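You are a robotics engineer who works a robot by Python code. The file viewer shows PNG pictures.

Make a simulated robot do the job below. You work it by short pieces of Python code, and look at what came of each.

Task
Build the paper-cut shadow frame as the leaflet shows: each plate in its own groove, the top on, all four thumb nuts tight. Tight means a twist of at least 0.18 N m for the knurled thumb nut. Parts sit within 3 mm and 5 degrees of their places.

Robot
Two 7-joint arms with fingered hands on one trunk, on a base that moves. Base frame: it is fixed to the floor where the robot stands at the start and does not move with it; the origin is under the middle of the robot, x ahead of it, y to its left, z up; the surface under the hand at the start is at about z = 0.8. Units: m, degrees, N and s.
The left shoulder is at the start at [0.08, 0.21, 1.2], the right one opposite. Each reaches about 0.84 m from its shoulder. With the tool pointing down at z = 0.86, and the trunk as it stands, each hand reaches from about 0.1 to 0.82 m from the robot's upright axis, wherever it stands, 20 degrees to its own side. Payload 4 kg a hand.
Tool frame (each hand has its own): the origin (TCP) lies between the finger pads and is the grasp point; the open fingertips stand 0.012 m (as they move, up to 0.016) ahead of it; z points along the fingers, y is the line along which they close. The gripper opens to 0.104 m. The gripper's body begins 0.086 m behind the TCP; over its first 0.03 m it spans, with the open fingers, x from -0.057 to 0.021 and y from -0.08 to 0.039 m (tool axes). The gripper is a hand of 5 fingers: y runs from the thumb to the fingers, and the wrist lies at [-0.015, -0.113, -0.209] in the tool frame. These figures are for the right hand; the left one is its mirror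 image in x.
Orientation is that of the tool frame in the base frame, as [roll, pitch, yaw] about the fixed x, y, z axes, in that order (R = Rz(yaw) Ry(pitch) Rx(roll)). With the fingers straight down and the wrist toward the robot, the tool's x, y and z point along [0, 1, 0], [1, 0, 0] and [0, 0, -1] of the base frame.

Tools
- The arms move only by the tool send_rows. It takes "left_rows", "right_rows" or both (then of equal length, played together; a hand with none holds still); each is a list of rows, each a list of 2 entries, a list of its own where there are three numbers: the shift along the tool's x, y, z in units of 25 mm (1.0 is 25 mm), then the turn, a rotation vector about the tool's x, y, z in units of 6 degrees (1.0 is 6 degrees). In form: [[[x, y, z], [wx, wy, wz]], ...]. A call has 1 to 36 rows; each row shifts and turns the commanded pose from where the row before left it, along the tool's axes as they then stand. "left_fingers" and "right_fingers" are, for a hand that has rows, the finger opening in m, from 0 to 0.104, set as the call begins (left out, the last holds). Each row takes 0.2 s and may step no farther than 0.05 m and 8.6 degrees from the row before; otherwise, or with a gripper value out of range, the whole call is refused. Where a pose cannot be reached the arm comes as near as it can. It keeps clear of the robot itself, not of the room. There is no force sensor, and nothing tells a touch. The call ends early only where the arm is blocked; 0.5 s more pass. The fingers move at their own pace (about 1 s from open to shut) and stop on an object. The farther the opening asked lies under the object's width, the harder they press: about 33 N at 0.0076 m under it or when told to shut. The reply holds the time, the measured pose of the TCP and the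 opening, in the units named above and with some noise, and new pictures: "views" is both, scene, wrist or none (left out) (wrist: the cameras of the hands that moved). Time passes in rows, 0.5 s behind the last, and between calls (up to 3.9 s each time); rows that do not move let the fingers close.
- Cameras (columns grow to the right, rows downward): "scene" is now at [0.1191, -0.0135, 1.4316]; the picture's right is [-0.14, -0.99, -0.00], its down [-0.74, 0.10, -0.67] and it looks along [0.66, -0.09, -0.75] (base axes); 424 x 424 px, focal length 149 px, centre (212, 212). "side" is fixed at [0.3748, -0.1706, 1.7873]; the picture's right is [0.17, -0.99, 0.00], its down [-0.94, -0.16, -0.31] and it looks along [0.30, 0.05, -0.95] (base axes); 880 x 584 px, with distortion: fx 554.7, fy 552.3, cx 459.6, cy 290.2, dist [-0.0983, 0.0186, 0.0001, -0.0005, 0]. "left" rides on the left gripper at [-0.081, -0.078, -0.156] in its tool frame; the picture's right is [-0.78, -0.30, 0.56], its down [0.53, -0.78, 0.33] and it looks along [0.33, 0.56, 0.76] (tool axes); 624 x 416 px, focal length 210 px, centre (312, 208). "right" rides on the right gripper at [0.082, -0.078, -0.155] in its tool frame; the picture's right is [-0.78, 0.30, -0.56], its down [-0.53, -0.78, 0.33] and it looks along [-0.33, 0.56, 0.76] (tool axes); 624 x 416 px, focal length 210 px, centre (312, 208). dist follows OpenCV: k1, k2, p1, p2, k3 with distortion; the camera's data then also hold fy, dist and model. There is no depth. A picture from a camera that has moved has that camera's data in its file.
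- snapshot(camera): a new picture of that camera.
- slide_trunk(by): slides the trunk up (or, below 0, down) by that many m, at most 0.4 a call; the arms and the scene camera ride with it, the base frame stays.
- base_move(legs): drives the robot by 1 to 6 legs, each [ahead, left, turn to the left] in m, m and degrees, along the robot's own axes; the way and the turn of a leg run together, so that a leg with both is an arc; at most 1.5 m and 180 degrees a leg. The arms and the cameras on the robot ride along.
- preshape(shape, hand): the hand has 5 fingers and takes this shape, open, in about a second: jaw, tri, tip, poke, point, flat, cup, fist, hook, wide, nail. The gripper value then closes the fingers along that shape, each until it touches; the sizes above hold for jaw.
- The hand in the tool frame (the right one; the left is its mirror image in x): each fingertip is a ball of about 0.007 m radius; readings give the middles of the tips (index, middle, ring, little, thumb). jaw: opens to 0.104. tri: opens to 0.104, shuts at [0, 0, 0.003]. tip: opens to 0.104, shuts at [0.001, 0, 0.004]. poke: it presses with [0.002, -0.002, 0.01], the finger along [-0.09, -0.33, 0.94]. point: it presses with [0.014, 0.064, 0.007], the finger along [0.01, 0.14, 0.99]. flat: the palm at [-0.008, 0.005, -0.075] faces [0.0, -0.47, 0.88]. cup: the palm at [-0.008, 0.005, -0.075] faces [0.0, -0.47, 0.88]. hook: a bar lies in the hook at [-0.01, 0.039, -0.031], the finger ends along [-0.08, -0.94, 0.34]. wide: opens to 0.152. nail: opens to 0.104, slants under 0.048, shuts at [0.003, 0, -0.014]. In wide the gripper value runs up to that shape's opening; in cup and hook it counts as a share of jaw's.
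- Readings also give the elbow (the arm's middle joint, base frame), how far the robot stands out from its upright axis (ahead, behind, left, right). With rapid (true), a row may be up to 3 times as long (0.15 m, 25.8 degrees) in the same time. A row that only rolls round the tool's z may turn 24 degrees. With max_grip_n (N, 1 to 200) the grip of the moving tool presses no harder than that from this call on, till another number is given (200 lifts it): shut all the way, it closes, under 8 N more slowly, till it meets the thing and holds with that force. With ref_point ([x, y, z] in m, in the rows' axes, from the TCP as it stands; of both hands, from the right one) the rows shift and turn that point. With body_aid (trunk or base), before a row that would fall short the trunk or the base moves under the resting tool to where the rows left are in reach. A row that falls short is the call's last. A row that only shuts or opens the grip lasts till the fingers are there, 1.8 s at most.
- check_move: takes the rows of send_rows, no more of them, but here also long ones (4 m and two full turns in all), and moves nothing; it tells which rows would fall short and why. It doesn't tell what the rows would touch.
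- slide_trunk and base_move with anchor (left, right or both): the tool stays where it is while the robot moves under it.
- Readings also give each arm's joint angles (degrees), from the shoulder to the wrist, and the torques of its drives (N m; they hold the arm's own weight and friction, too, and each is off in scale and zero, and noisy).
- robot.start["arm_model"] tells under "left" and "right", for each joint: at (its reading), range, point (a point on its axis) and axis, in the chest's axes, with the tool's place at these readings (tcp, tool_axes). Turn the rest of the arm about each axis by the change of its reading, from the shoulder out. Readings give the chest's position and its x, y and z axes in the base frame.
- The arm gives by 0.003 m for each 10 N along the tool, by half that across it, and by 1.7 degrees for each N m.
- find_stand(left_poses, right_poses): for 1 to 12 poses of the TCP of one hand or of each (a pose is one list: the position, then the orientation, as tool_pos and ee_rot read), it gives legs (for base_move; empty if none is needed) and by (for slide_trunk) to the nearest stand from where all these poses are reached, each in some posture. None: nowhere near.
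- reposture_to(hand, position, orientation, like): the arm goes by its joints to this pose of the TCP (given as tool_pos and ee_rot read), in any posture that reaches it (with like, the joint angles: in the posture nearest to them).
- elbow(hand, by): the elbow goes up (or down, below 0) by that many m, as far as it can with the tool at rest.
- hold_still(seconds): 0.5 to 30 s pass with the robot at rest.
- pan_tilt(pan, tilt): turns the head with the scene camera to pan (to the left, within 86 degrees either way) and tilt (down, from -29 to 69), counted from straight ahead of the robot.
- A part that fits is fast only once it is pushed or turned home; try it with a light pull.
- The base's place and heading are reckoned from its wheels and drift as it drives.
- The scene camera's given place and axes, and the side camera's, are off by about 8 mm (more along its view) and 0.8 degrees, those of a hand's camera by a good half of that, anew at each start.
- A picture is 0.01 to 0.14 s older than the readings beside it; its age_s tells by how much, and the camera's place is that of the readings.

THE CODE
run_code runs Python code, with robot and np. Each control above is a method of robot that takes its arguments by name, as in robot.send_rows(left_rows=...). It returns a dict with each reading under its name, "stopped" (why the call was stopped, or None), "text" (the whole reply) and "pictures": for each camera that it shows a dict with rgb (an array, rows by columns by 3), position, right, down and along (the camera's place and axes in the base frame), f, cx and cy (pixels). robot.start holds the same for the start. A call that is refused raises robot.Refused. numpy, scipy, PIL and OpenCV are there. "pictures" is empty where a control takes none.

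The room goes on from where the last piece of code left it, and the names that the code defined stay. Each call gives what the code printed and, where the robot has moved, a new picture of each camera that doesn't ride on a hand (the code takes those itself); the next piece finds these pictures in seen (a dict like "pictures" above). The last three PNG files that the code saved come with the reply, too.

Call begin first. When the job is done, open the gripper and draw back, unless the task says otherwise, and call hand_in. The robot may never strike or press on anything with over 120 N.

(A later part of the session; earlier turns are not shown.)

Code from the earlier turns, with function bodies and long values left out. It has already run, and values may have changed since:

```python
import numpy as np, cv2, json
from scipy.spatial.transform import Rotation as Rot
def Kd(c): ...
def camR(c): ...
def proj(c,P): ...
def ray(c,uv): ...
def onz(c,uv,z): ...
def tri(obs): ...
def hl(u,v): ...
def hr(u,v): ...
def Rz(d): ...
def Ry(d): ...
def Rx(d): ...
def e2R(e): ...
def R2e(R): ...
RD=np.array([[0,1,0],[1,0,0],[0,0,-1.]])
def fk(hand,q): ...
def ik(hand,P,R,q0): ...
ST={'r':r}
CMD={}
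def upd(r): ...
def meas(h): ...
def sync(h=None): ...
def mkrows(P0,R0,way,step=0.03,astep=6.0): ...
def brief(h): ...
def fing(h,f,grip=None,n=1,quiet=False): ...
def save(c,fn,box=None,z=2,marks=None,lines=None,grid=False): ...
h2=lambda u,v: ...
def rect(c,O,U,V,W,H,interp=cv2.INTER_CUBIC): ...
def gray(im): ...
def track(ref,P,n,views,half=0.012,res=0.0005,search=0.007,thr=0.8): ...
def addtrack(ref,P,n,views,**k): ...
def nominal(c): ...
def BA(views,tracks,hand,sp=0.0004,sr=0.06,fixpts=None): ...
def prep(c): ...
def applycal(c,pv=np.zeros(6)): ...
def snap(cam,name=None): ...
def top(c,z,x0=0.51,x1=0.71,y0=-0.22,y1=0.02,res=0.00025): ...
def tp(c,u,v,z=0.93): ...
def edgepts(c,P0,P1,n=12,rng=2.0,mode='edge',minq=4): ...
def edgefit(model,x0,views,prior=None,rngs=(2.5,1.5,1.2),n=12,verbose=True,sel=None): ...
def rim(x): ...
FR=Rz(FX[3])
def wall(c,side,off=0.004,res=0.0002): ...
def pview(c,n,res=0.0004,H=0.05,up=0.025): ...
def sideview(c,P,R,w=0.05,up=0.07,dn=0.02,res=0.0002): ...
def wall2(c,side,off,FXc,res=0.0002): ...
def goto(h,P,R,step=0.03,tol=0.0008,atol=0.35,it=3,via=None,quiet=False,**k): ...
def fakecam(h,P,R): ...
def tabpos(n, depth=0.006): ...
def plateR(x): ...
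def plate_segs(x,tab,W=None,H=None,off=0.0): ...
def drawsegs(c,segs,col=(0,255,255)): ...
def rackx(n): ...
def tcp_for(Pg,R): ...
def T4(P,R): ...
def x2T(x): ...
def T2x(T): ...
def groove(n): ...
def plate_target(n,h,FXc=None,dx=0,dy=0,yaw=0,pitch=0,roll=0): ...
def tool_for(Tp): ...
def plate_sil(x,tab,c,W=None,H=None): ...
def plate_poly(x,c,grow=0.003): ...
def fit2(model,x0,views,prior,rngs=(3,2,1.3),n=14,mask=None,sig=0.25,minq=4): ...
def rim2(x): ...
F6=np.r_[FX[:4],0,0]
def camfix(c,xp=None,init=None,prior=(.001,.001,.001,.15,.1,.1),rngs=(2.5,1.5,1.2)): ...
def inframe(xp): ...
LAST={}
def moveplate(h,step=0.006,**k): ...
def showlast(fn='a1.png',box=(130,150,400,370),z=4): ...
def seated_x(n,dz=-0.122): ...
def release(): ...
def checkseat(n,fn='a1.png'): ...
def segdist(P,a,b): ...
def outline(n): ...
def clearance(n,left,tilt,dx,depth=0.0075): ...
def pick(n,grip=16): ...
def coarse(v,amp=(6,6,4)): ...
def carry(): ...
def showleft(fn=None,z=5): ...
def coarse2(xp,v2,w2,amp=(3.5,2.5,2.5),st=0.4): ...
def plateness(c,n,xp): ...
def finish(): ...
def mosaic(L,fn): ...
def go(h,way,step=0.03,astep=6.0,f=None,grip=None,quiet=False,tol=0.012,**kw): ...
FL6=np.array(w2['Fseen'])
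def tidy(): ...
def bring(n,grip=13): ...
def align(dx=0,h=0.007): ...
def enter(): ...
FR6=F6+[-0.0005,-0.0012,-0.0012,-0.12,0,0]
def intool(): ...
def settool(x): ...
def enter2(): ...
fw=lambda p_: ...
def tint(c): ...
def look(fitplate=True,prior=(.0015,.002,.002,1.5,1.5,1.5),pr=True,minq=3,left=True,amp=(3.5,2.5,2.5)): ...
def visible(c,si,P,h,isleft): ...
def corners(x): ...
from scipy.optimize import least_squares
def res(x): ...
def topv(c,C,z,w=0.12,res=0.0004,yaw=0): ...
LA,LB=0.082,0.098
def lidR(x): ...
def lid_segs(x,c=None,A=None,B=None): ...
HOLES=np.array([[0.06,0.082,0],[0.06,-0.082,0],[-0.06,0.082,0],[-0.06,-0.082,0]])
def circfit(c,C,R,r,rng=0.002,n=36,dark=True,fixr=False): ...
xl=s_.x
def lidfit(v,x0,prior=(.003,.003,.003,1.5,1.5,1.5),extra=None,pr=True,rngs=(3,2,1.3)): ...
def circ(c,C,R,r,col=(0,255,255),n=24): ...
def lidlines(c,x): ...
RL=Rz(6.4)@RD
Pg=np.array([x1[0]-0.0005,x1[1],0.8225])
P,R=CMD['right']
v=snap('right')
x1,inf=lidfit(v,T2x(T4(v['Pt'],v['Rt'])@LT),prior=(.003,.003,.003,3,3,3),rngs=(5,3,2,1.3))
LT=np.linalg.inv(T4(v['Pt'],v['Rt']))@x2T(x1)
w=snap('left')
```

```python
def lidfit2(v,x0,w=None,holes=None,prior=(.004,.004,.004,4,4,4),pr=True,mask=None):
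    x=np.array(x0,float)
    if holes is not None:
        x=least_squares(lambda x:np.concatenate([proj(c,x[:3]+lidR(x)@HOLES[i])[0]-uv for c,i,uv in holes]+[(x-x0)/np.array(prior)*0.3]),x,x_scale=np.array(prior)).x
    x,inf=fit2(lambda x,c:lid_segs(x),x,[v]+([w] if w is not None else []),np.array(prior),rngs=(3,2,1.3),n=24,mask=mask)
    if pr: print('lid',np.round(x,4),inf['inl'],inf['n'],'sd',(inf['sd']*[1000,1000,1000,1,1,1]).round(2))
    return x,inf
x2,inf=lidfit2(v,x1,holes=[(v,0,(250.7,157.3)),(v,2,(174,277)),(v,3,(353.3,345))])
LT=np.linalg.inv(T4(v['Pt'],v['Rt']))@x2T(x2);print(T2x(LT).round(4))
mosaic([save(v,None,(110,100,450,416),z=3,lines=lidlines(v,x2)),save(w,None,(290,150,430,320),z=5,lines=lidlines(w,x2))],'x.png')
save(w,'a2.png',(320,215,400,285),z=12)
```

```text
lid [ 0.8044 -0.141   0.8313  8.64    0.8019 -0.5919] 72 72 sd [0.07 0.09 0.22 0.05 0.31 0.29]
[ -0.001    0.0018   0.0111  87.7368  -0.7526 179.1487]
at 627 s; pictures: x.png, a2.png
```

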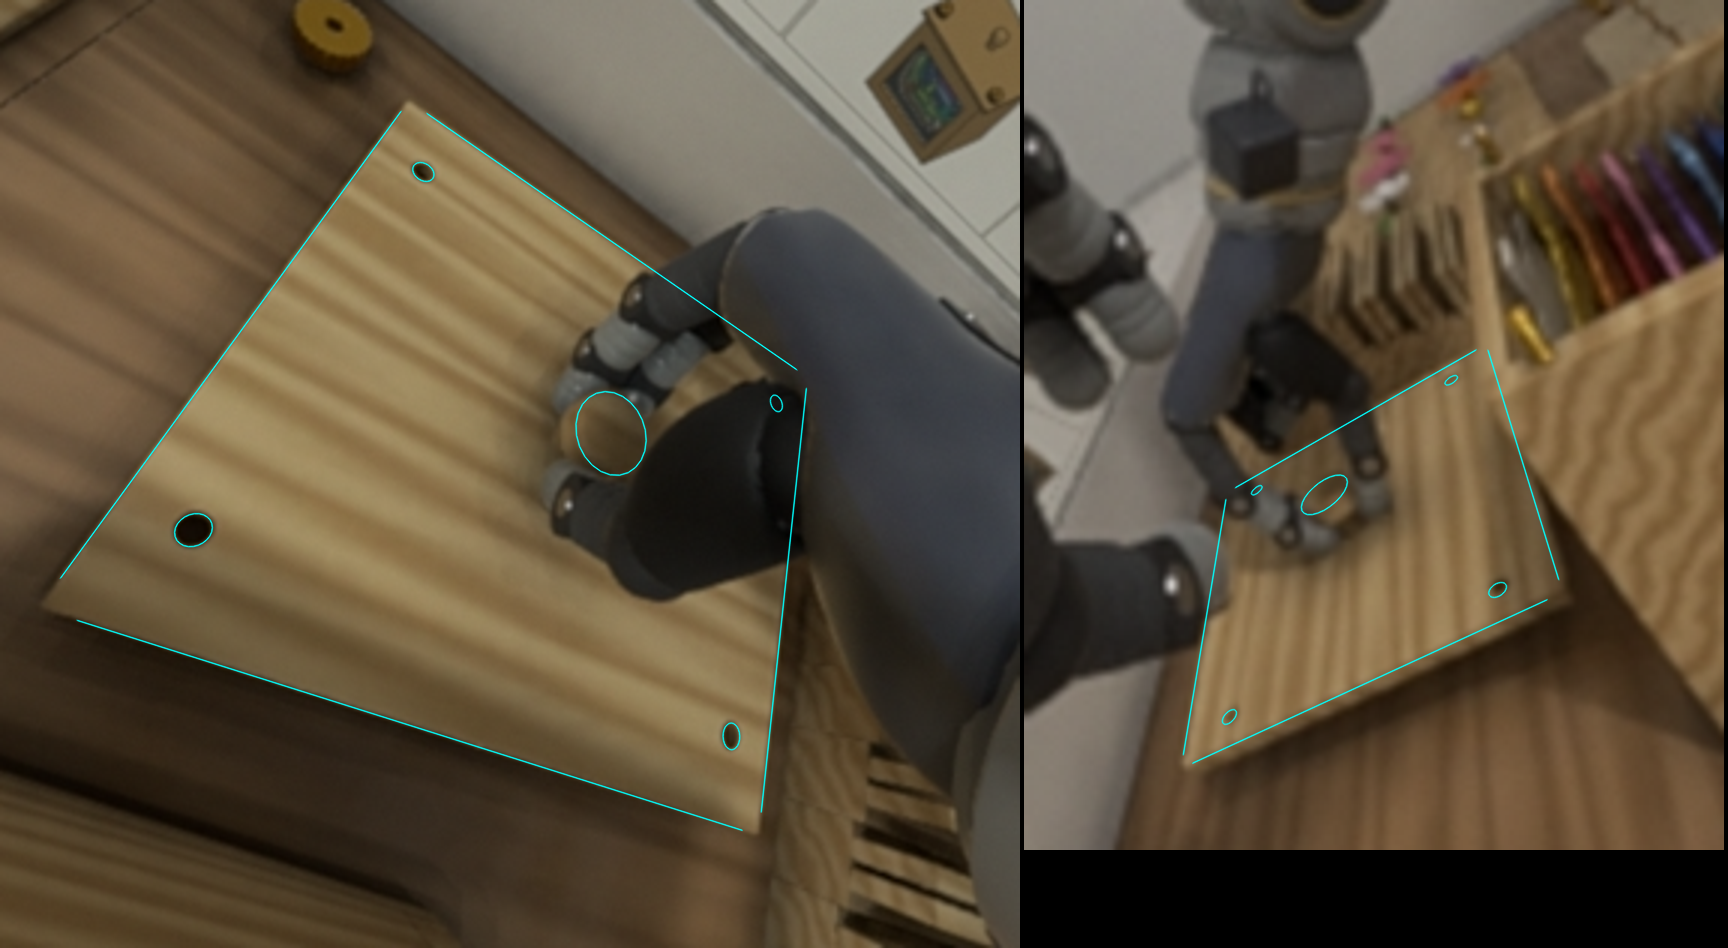

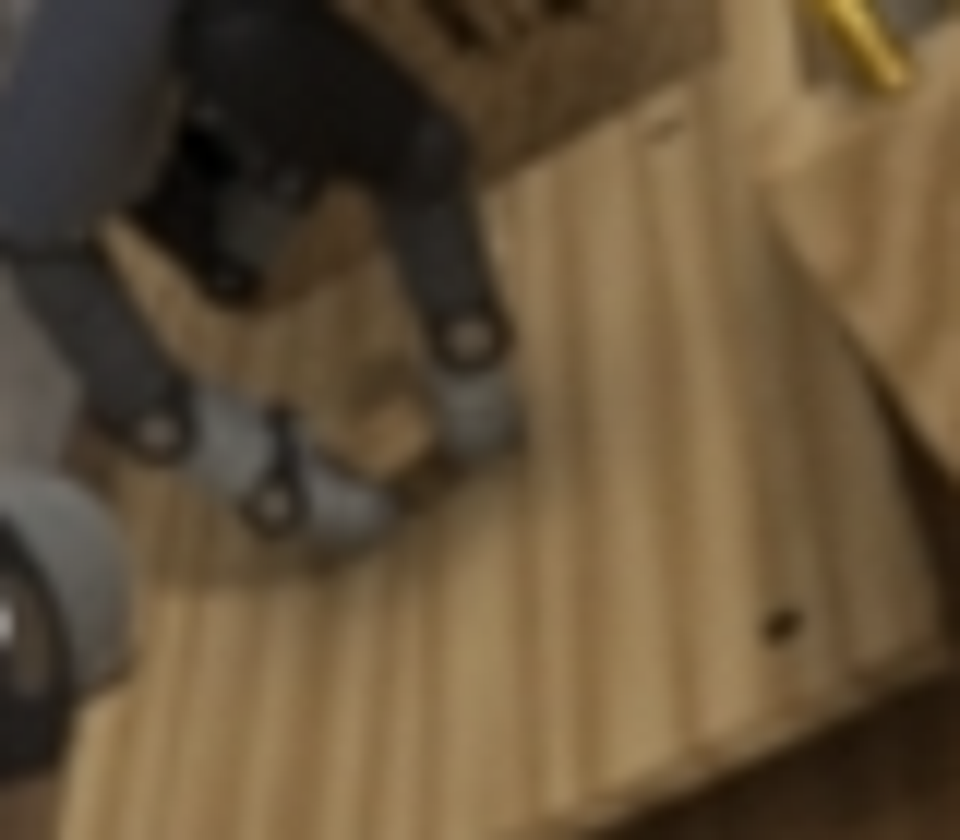

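```python
LTH=0.006
def lid_target(h,dx=0,dy=0,dyaw=0,F=None):
    """lid's underside h over the rim"""
    F=FR6 if F is None else F
    C=np.array(F[:3])+FR@np.array([dx,dy,h+LTH]);T=T4(C,Rz(F[3]+dyaw))@np.linalg.inv(LT);return T[:3,3],T[:3,:3]
P,R=CMD['right'];Pt_,Rt_=lid_target(0.045);print(Pt_,R2e(Rt_))
go('right',[((P[0],P[1],Pt_[2]),R,0.015),(Pt_,Rt_,0.02)])
print(ST['r']['left_elbow'])
P,R=CMD['left'];rows,_,_=mkrows(P,R,[(P+np.array([-0.03,-0.01,-0.07]),R)],0.02,6);print(robot.check_move(left_rows=rows)['text'][:500])
```

```text
[ 0.6012 -0.0939  0.9985] [179.2816  -0.8804  92.0294]
right t=632.0 P=[ 0.6017 -0.0941  0.9988] e=[179.3, -0.8, 92.0] err(mm)=[ 0.5 -0.2  0.3] [-0.1  0.  -0. ] w=0.0144 q=[48.2, 29.1, -96.3, 105.5, -2.1, -79.1, 57.8] chest z=1.3954
[0.3855, 0.2922, 1.1865]
every row is in reach
left fingertips at the last pose, as now bent (base frame): [[0.664, 0.066, 0.949], [0.681, 0.068, 0.948], [0.686, 0.131, 0.973], [0.696, 0.139, 0.977], [0.667, 0.1, 0.919]]
at 632 s; pictures: scene, side
```

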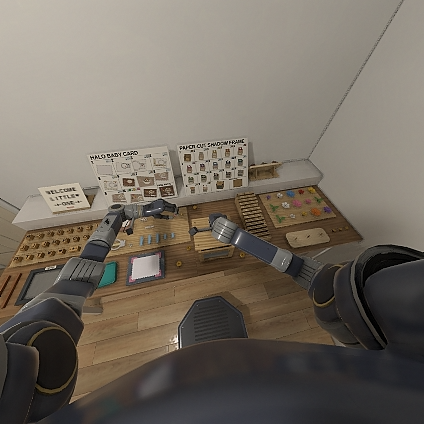

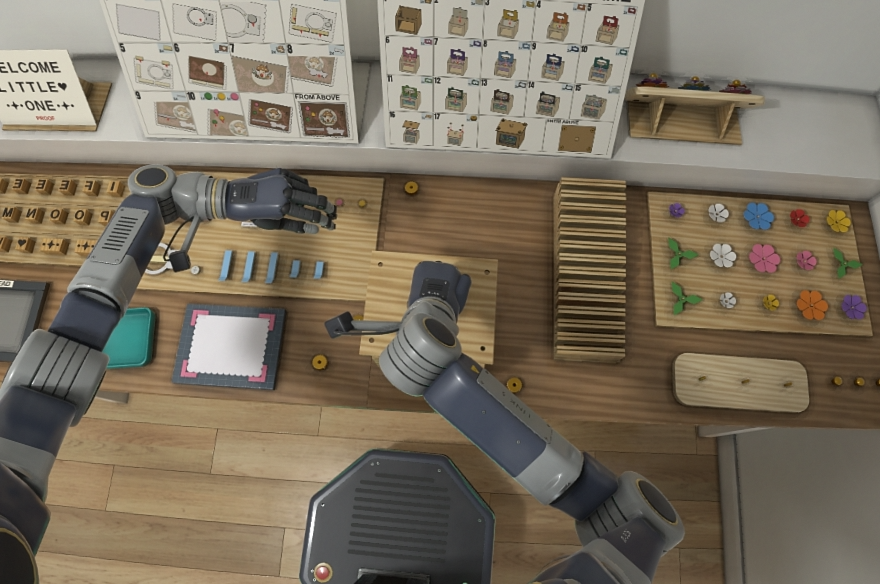

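```python
P,R=CMD['left'];go('left',[(P+np.array([-0.03,-0.015,-0.075]),R)],step=0.02)
v=snap('right');w=snap('left')
x2,inf=lidfit2(v,T2x(T4(v['Pt'],v['Rt'])@LT),prior=(.002,.002,.002,1.5,1.5,1.5));LT=np.linalg.inv(T4(v['Pt'],v['Rt']))@x2T(x2);print(T2x(LT).round(4))
def studlines(c,F,top=0.018):
    ls=[];R=lidR(F)
    for h in HOLES:
        B=np.array(F[:3])+R@h;ls+=circ(c,B+R[:,2]*top,R,0.0025,(255,0,255),10);uv=proj(c,[B,B+R[:,2]*top]);ls.append((uv[0],uv[1],(255,0,255)))
    return ls
save(v,'a1.png',(100,100,450,416),z=3.5,lines=lidlines(v,x2)+studlines(v,FR6))
save(w,'a2.png',(300,40,624,340),z=4.5,lines=lidlines(w,x2)+studlines(w,FL6)+drawsegs(w,rim2(FL6),(255,0,255)));print(w['position'],FL6,FR6)
```

```text
left t=633.5 P=[0.6714 0.0813 0.9315] e=[137.8, -0.1, 10.1] err(mm)=[ 4.9  1.1 -0.5] [0. 0. 0.] w=0.0285 q=[20.2, 45.0, -48.8, 12.8, 120.8, -85.8, -126.1] chest z=1.3954
lid [ 0.6038 -0.0943  0.9862  3.1562  0.116   2.0851] 71 72 sd [0.06 0.1  0.26 0.05 0.36 0.34]
[  -0.0007    0.0012    0.0117   88.8544   -0.8927 -178.542 ]
[0.5658 0.2262 0.989 ] [ 0.6025 -0.0954  0.9373  4.4962 -0.0153  0.1145] [ 0.6032 -0.0947  0.9364  4.2926  0.      0.    ]
at 633 s; pictures: scene, side, a1.png, a2.png
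```

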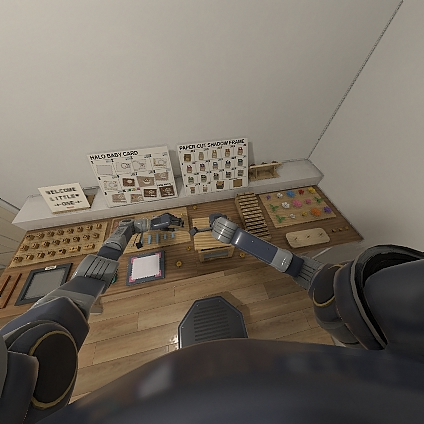

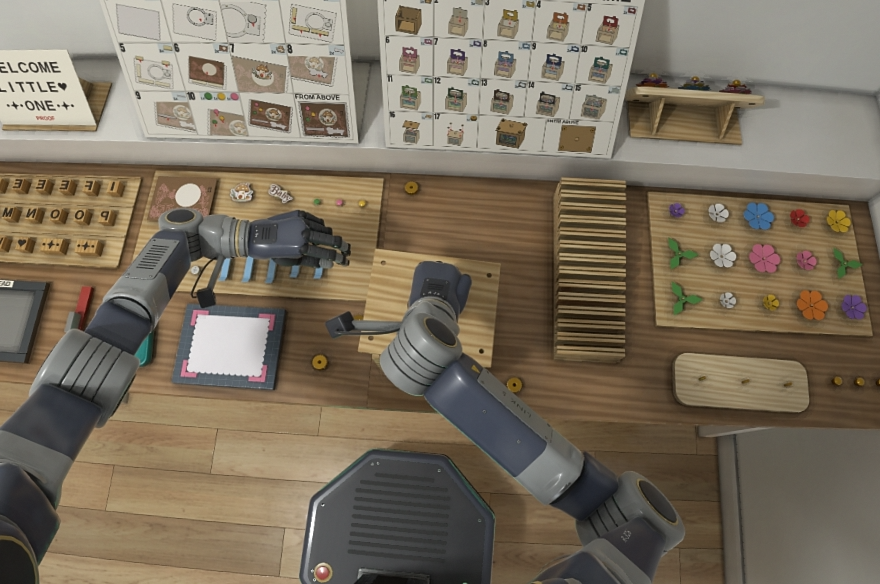

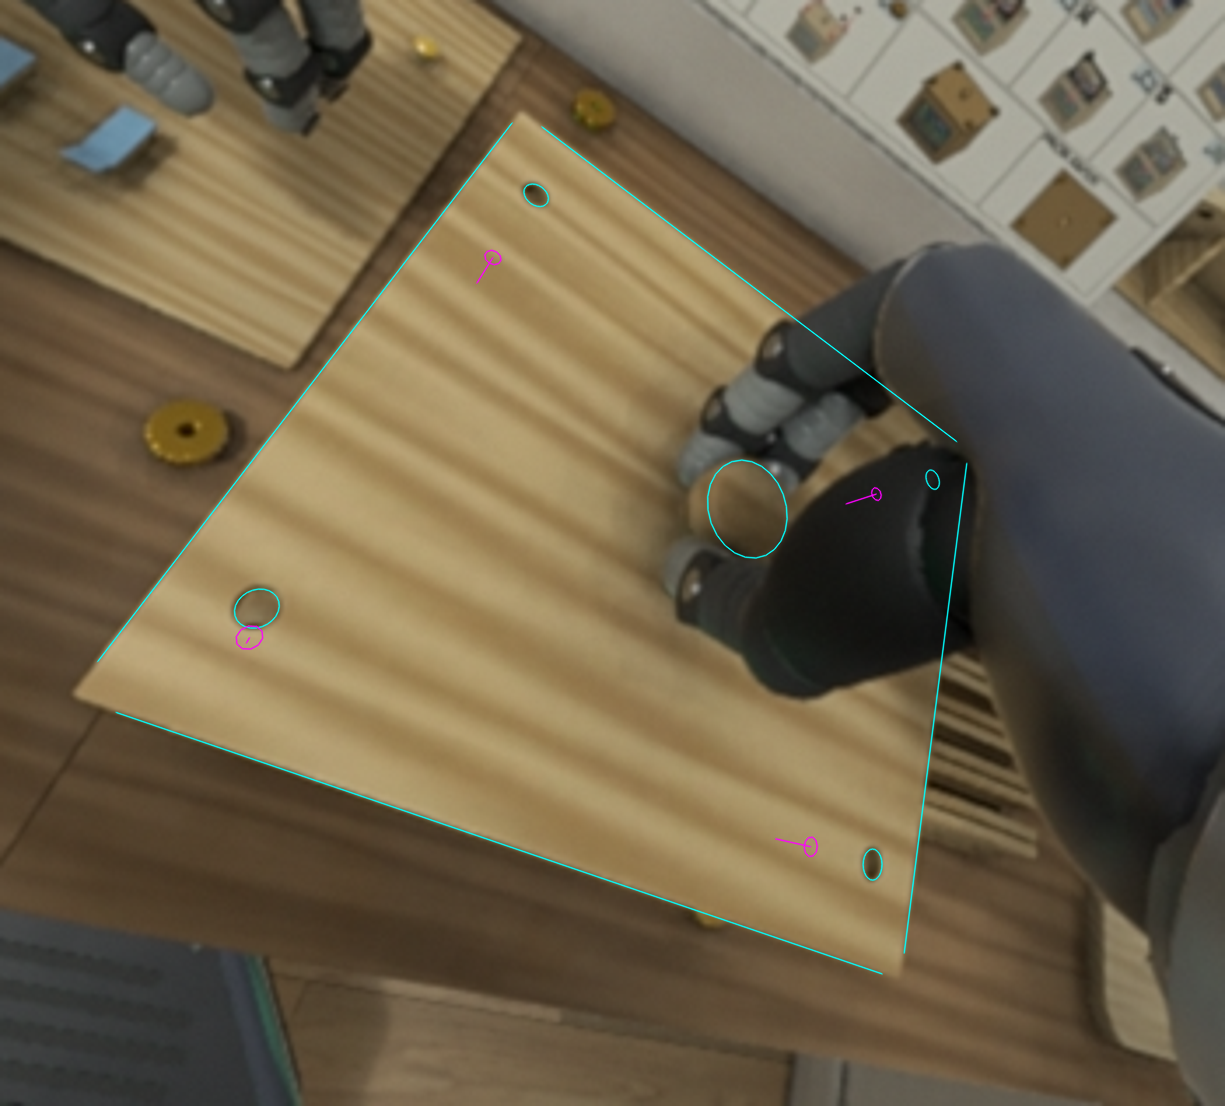

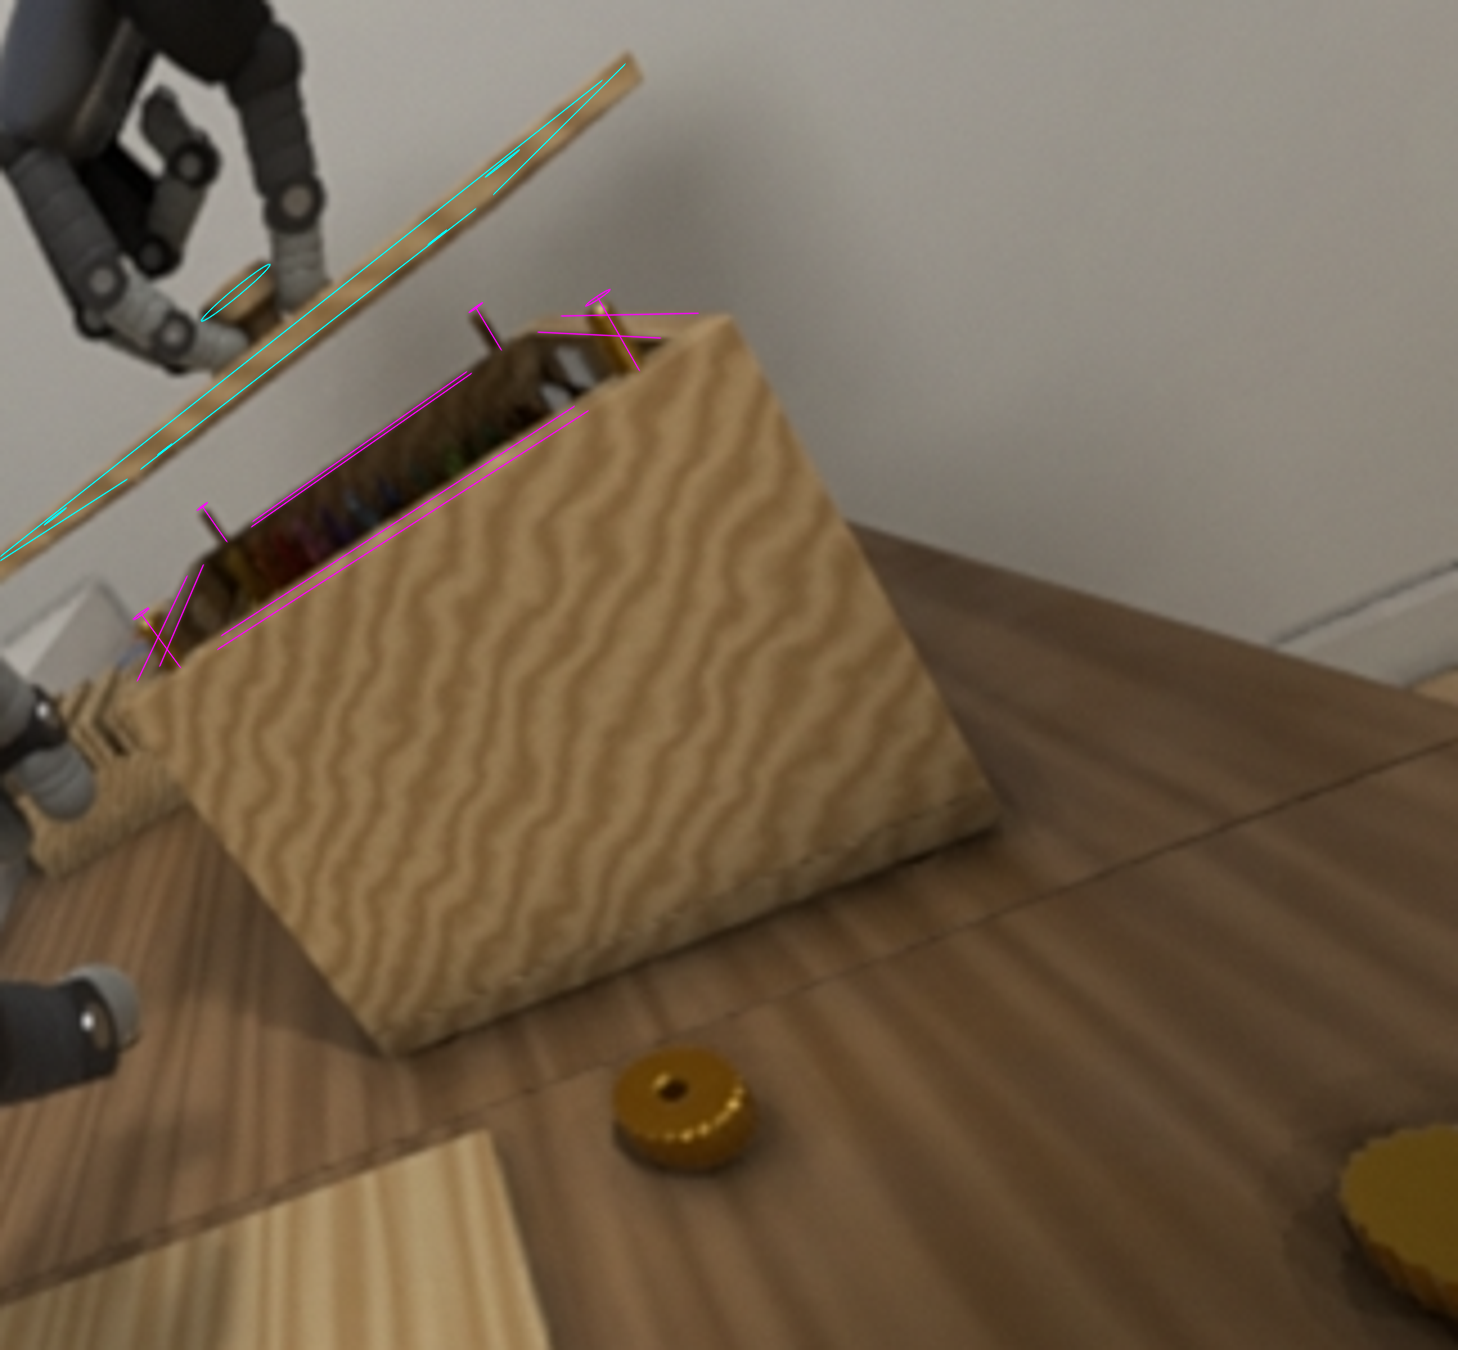

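```python
FH=0.1365
def frameL(x,c=None):
    R=lidR(x);C=np.array(x[:3]);f=lambda u,v,z=0:C+R@np.array([u,v,z]);a,b=0.078,0.088
    return [(f(-a*.9,b),f(a*.9,b)),(f(-a,b,-0.004),f(-a,b,-FH+0.01)),(f(a,b,-0.004),f(a,b,-FH+0.01)),(f(-a*.9,b,-FH),f(a*.9,b,-FH)),
            (f(-a*.68,0.076),f(a*.68,0.076)),(f(-a*.68,-b),f(a*.68,-b)),(f(-a,-b*.8),f(-a,b*.6))]
def movecam(c,x):
    D=x2T(F6)@np.linalg.inv(x2T(x));c2=dict(c);c2['position']=D[:3,:3]@c['position']+D[:3,3]
    c2['right'],c2['down'],c2['along']=camR(c)@D[:3,:3].T
    c2['Pt']=D[:3,:3]@c['Pt']+D[:3,3];c2['Rt']=D[:3,:3]@c['Rt'];c2['Fseen']=x;c2['D']=D;return c2
def fl7(x,c):
    global FH;FH=x[6];return frameL(x[:6])
x7,inf=fit2(fl7,np.r_[FL6,0.1365],[w],np.array([.001,.001,.001,.15,.15,.15,.003]),n=20);print(x7.round(4),inf['inl'],inf['n'],inf['sd'].round(5));FH=x7[6]
w2=movecam(w,x7[:6])
def lidL(x,c=None):
    R=lidR(x);C=np.array(x[:3]);f=lambda u,v,z=0:C+R@np.array([u,v,z]);a,b=LA,LB
    return [(f(-a*.95,b),f(a*.95,b)),(f(-a*.95,b,-LTH),f(a*.95,b,-LTH)),(f(-a,b,-0.0012),f(-a,b,-LTH+0.0012)),(f(a,b,-0.0012),f(a,b,-LTH+0.0012))]
v2=movecam(v,FR6);xv=T2x(T4(v2['Pt'],v2['Rt'])@LT)
save(w2,'a2.png',(280,40,480,220),z=8,lines=drawsegs(w2,lidL(xv))+studlines(w2,F6,0.016)+drawsegs(w2,frameL(F6),(255,0,255)))
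save(w2,'a3.png',(280,40,480,220),z=8)
```

```text
[ 0.6035 -0.0972  0.9375  4.4119  0.1076  0.3643  0.1346] 105 122 [0.0002 0.0003 0.0001 0.1197 0.083  0.0698 0.0002]
at 633 s; pictures: a2.png, a3.png
```

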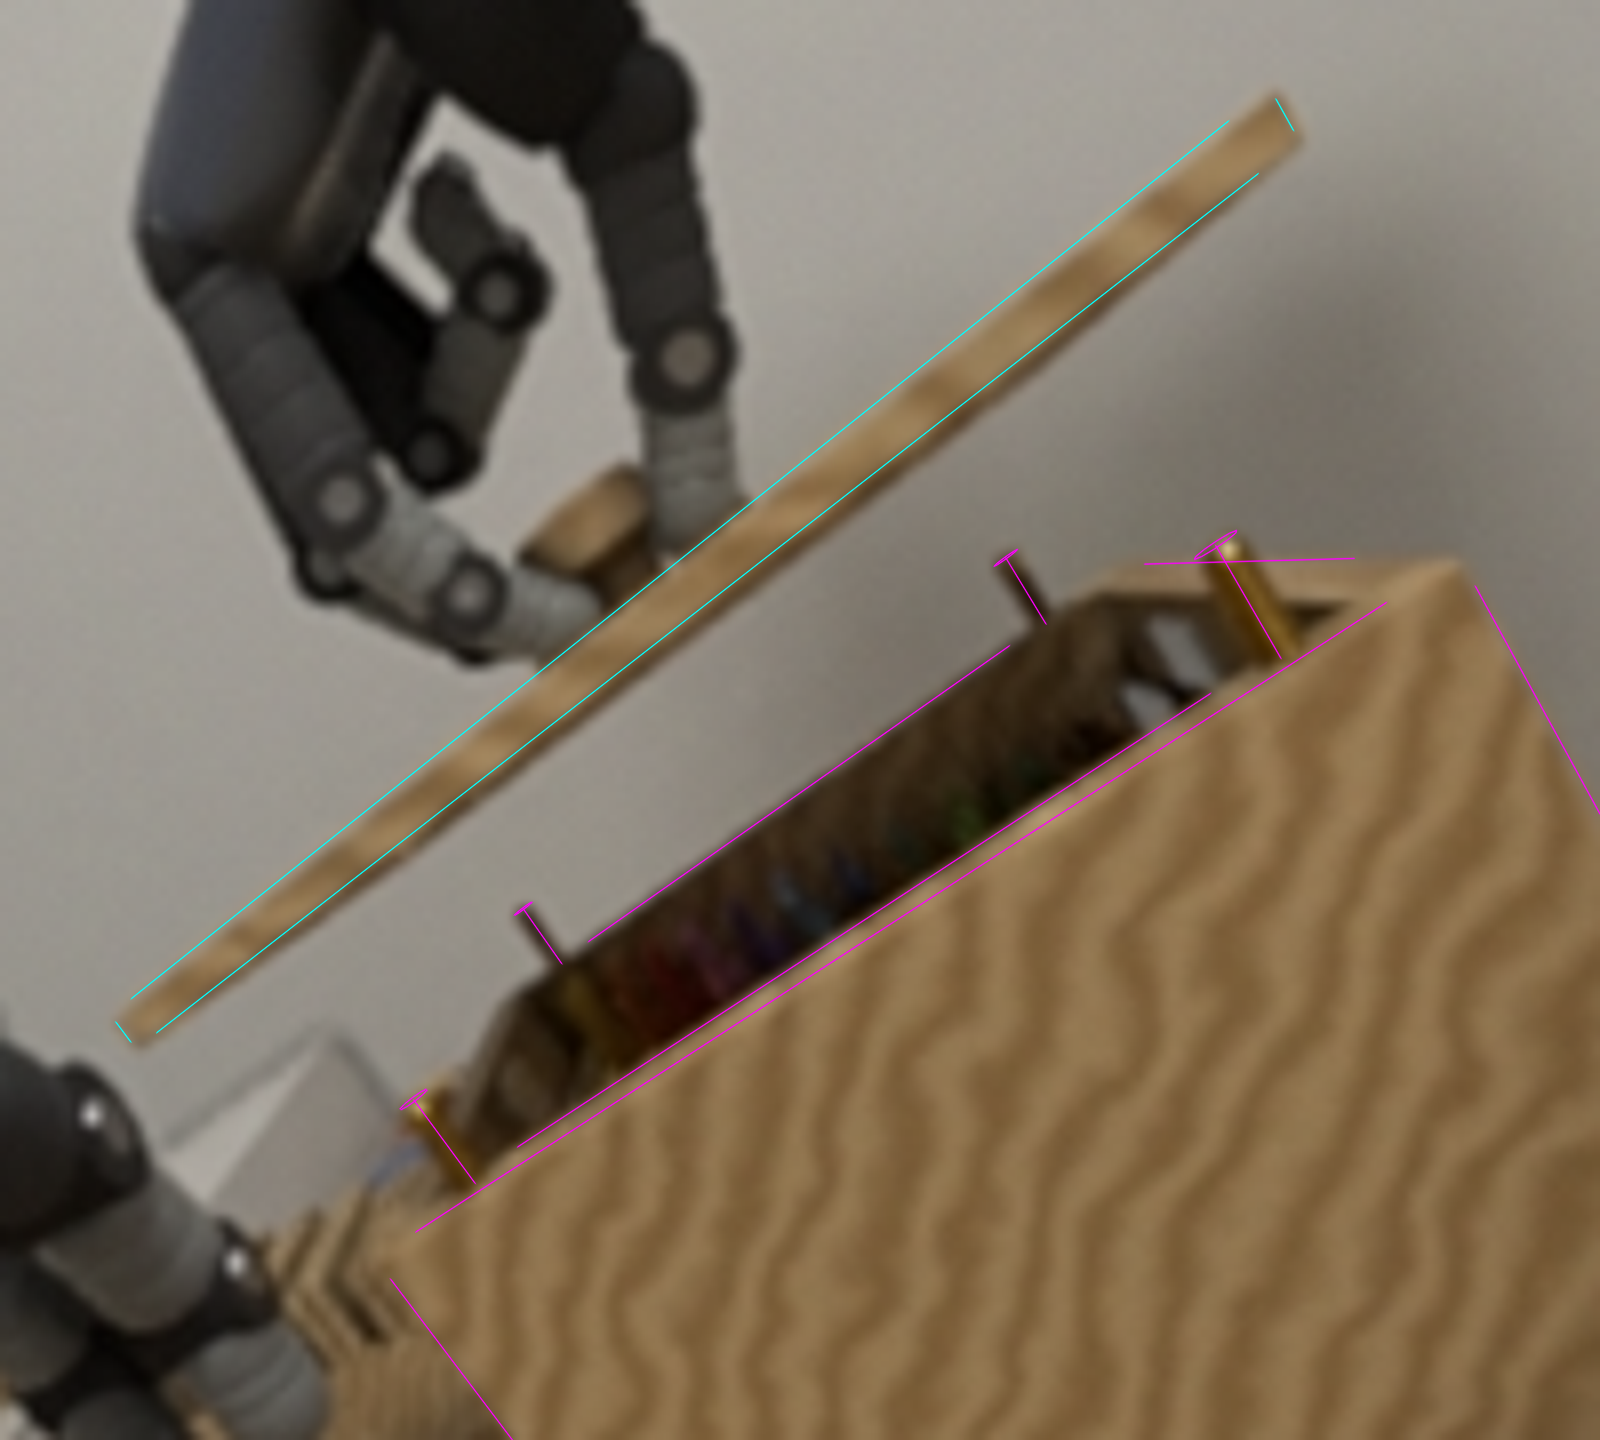

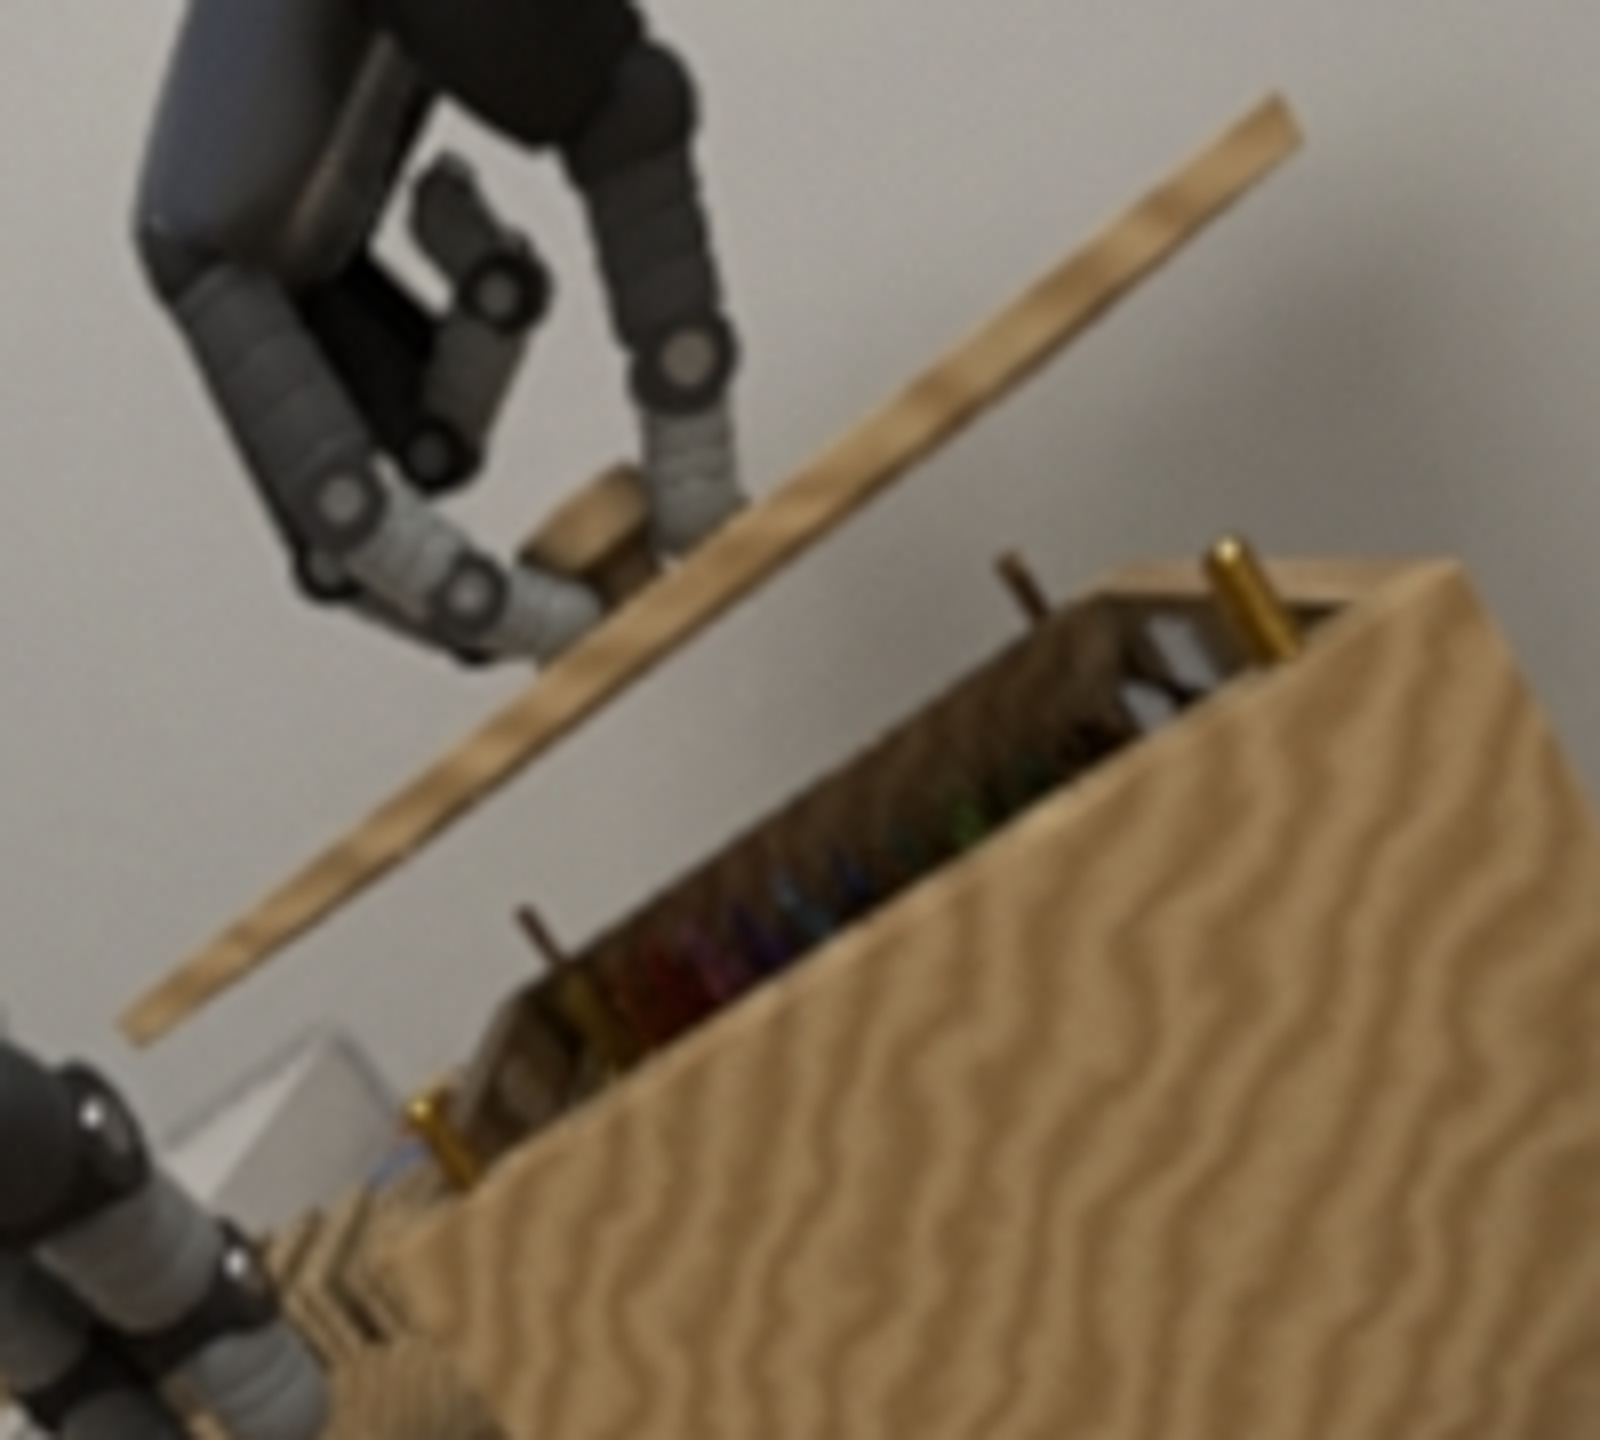

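```python
FL7=x7[:6].copy()
def avgpose(h,n=3):
    Ps=[];Rs=[]
    for i in range(n):
        if i: upd(robot.hold_still(seconds=0.5))
        P,R=meas(h);Ps.append(P);Rs.append(R)
    return np.mean(Ps,0),Rot.from_matrix(Rs).mean().as_matrix()
def relF(x):
    d=T2x(np.linalg.inv(x2T(F6))@x2T(x));d[2]-=LTH;return (d*[1000,1000,1000,1,1,1]).round(2)
def lidlook(show=True,fn='x.png'):
    global LT
    v=snap('right');w=snap('left')
    x2,inf=lidfit2(v,T2x(T4(v['Pt'],v['Rt'])@LT),prior=(.002,.002,.002,1.5,1.5,1.5),pr=False);LTn=np.linalg.inv(T4(v['Pt'],v['Rt']))@x2T(x2)
    v2=movecam(v,FR6);xv=T2x(T4(v2['Pt'],v2['Rt'])@LTn)
    h=relF(xv)[2]/1000
    xf,i2=fit2(lambda x,c:frameL(x)[:4 if h<0.035 else 7],FL7,[w],np.array([.001,.001,.001,.1,.1,.1]),n=20,mask=(lambda c,si,uv:si!=0) if h<0.012 else None);w2=movecam(w,xf)
    xw,i3=fit2(lambda x,c:lidL(x),xv,[w2],np.array([.001,.0007,.001,.15,.3,.3]),n=8,rngs=(2,1.5,1.2))
    print('in tool',T2x(LTn).round(4),inf['inl'],inf['n'],'\n right:',relF(xv),' left:',relF(xw),i2['inl'],i3['inl'],'w',ST['r']['right_opening'] if 'right_opening' in ST['r'] else '')
    LT=LTn;LAST.update(v=v2,w=w2,xv=xv,xw=xw)
    if show:
        Rl=lidR(xv);H2=xv[:3]+Rl@HOLES[2];S2=fw(HOLES[2]+[0,0,0.016]);uv=proj(v2,H2)[0]
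        A=save(v2,None,(*(uv-14),*(uv+14)),z=20,lines=circ(v2,H2,Rl,0.0035)+circ(v2,H2-Rl[:,2]*LTH,Rl,0.0035,(0,255,0))+circ(v2,S2,FR,0.0025,(255,0,255)))
        A0=save(v2,None,(*(uv-14),*(uv+14)),z=20)
        B=save(w2,None,(290,70,480,220),z=6,lines=drawsegs(w2,lidL(xw))+studlines(w2,F6,0.016))
        mosaic([np.vstack([A,A0]),B],fn)
def lidmove(h,dx=0,dy=0,dyaw=0,step=0.004):
    v2=LAST['v'];CMD['right']=(v2['Pt'],v2['Rt']);P,R=lid_target(h,dx,dy,dyaw,F=F6);go('right',[(P,R)],step=step,astep=1.5,quiet=True)
lidlook(False);lidmove(0.026,step=0.006);lidlook(False);lidmove(0.021);lidlook()
```

```text
in tool [  -0.0007    0.0012    0.0116   88.8499   -1.0577 -178.3747] 70 72 
 right: [ 0.61  0.32 43.9  -1.13  0.28  2.25]  left: [ 0.32  1.25 42.75 -1.11  0.15  2.07] 102 24 w 
in tool [   0.0012    0.0025    0.0122   87.138    -1.2134 -179.525 ] 30 55 
 right: [ 0.03  3.62 24.11  1.84  0.04 -0.97]  left: [ 1.29  3.36 24.36  1.81  0.01 -0.94] 73 7 w 
in tool [   0.0023    0.0033    0.0121   87.0423   -1.4713 -179.5639] 33 55 
 right: [ 0.5   0.19 22.81  0.14  0.18 -0.18]  left: [ 1.06  0.09 22.81  0.13  0.22 -0.18] 70 7 w
at 636 s; pictures: scene, side, x.png
```

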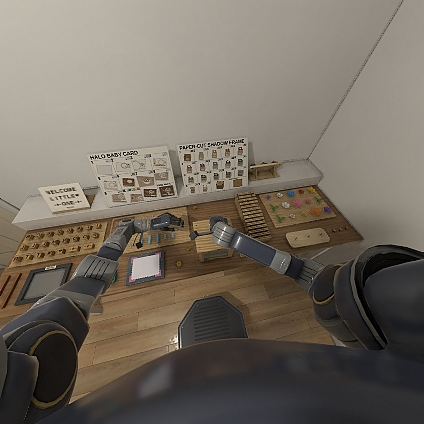

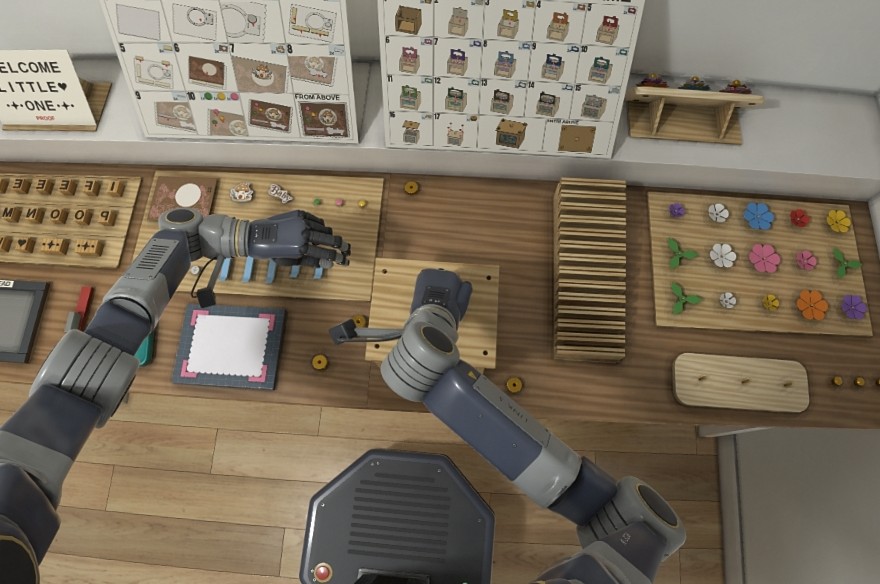

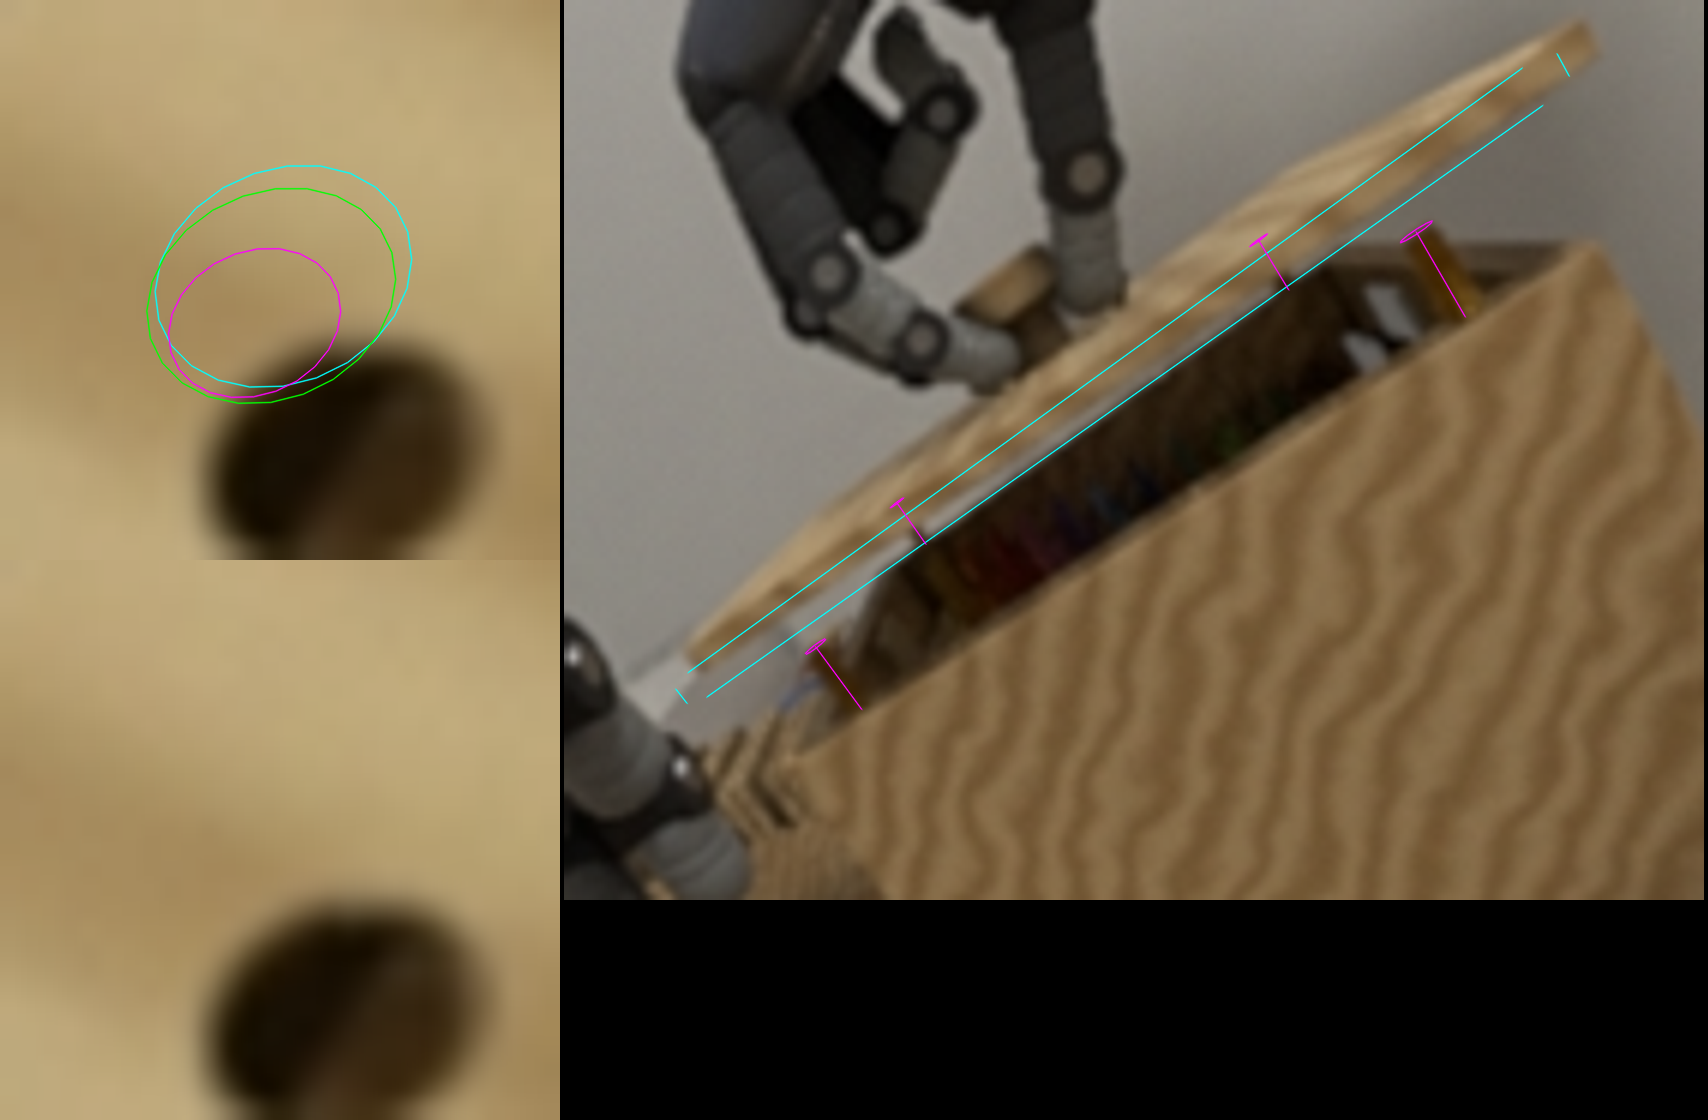

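```python
v2=LAST['v'];print(ST['r']['right_fingertips'],brief('right'))
save(v2,'a1.png',(100,100,450,416),z=3.5,lines=lidlines(v2,LAST['xv']))
save(LAST['w'],'a2.png',(290,50,480,220),z=8)
```

```text
[[0.0088, 0.0111, 0.0034], [-0.0087, 0.0114, 0.0032], [-0.0242, -0.0047, -0.0652], [-0.0377, -0.0047, -0.0701], [-0.0002, -0.0149, 0.0022]] right t=635.9 P=[ 0.6002 -0.0968  0.9775] e=[178.7, 0.6, 91.5] err(mm)=[-0.7 -2.1  0.8] [-0.2 -0.1 -0.1] w=0.0137 q=[50.6, 28.4, -100.7, 103.0, -5.0, -76.5, 60.0] chest z=1.3942
at 636 s; pictures: a1.png, a2.png
```

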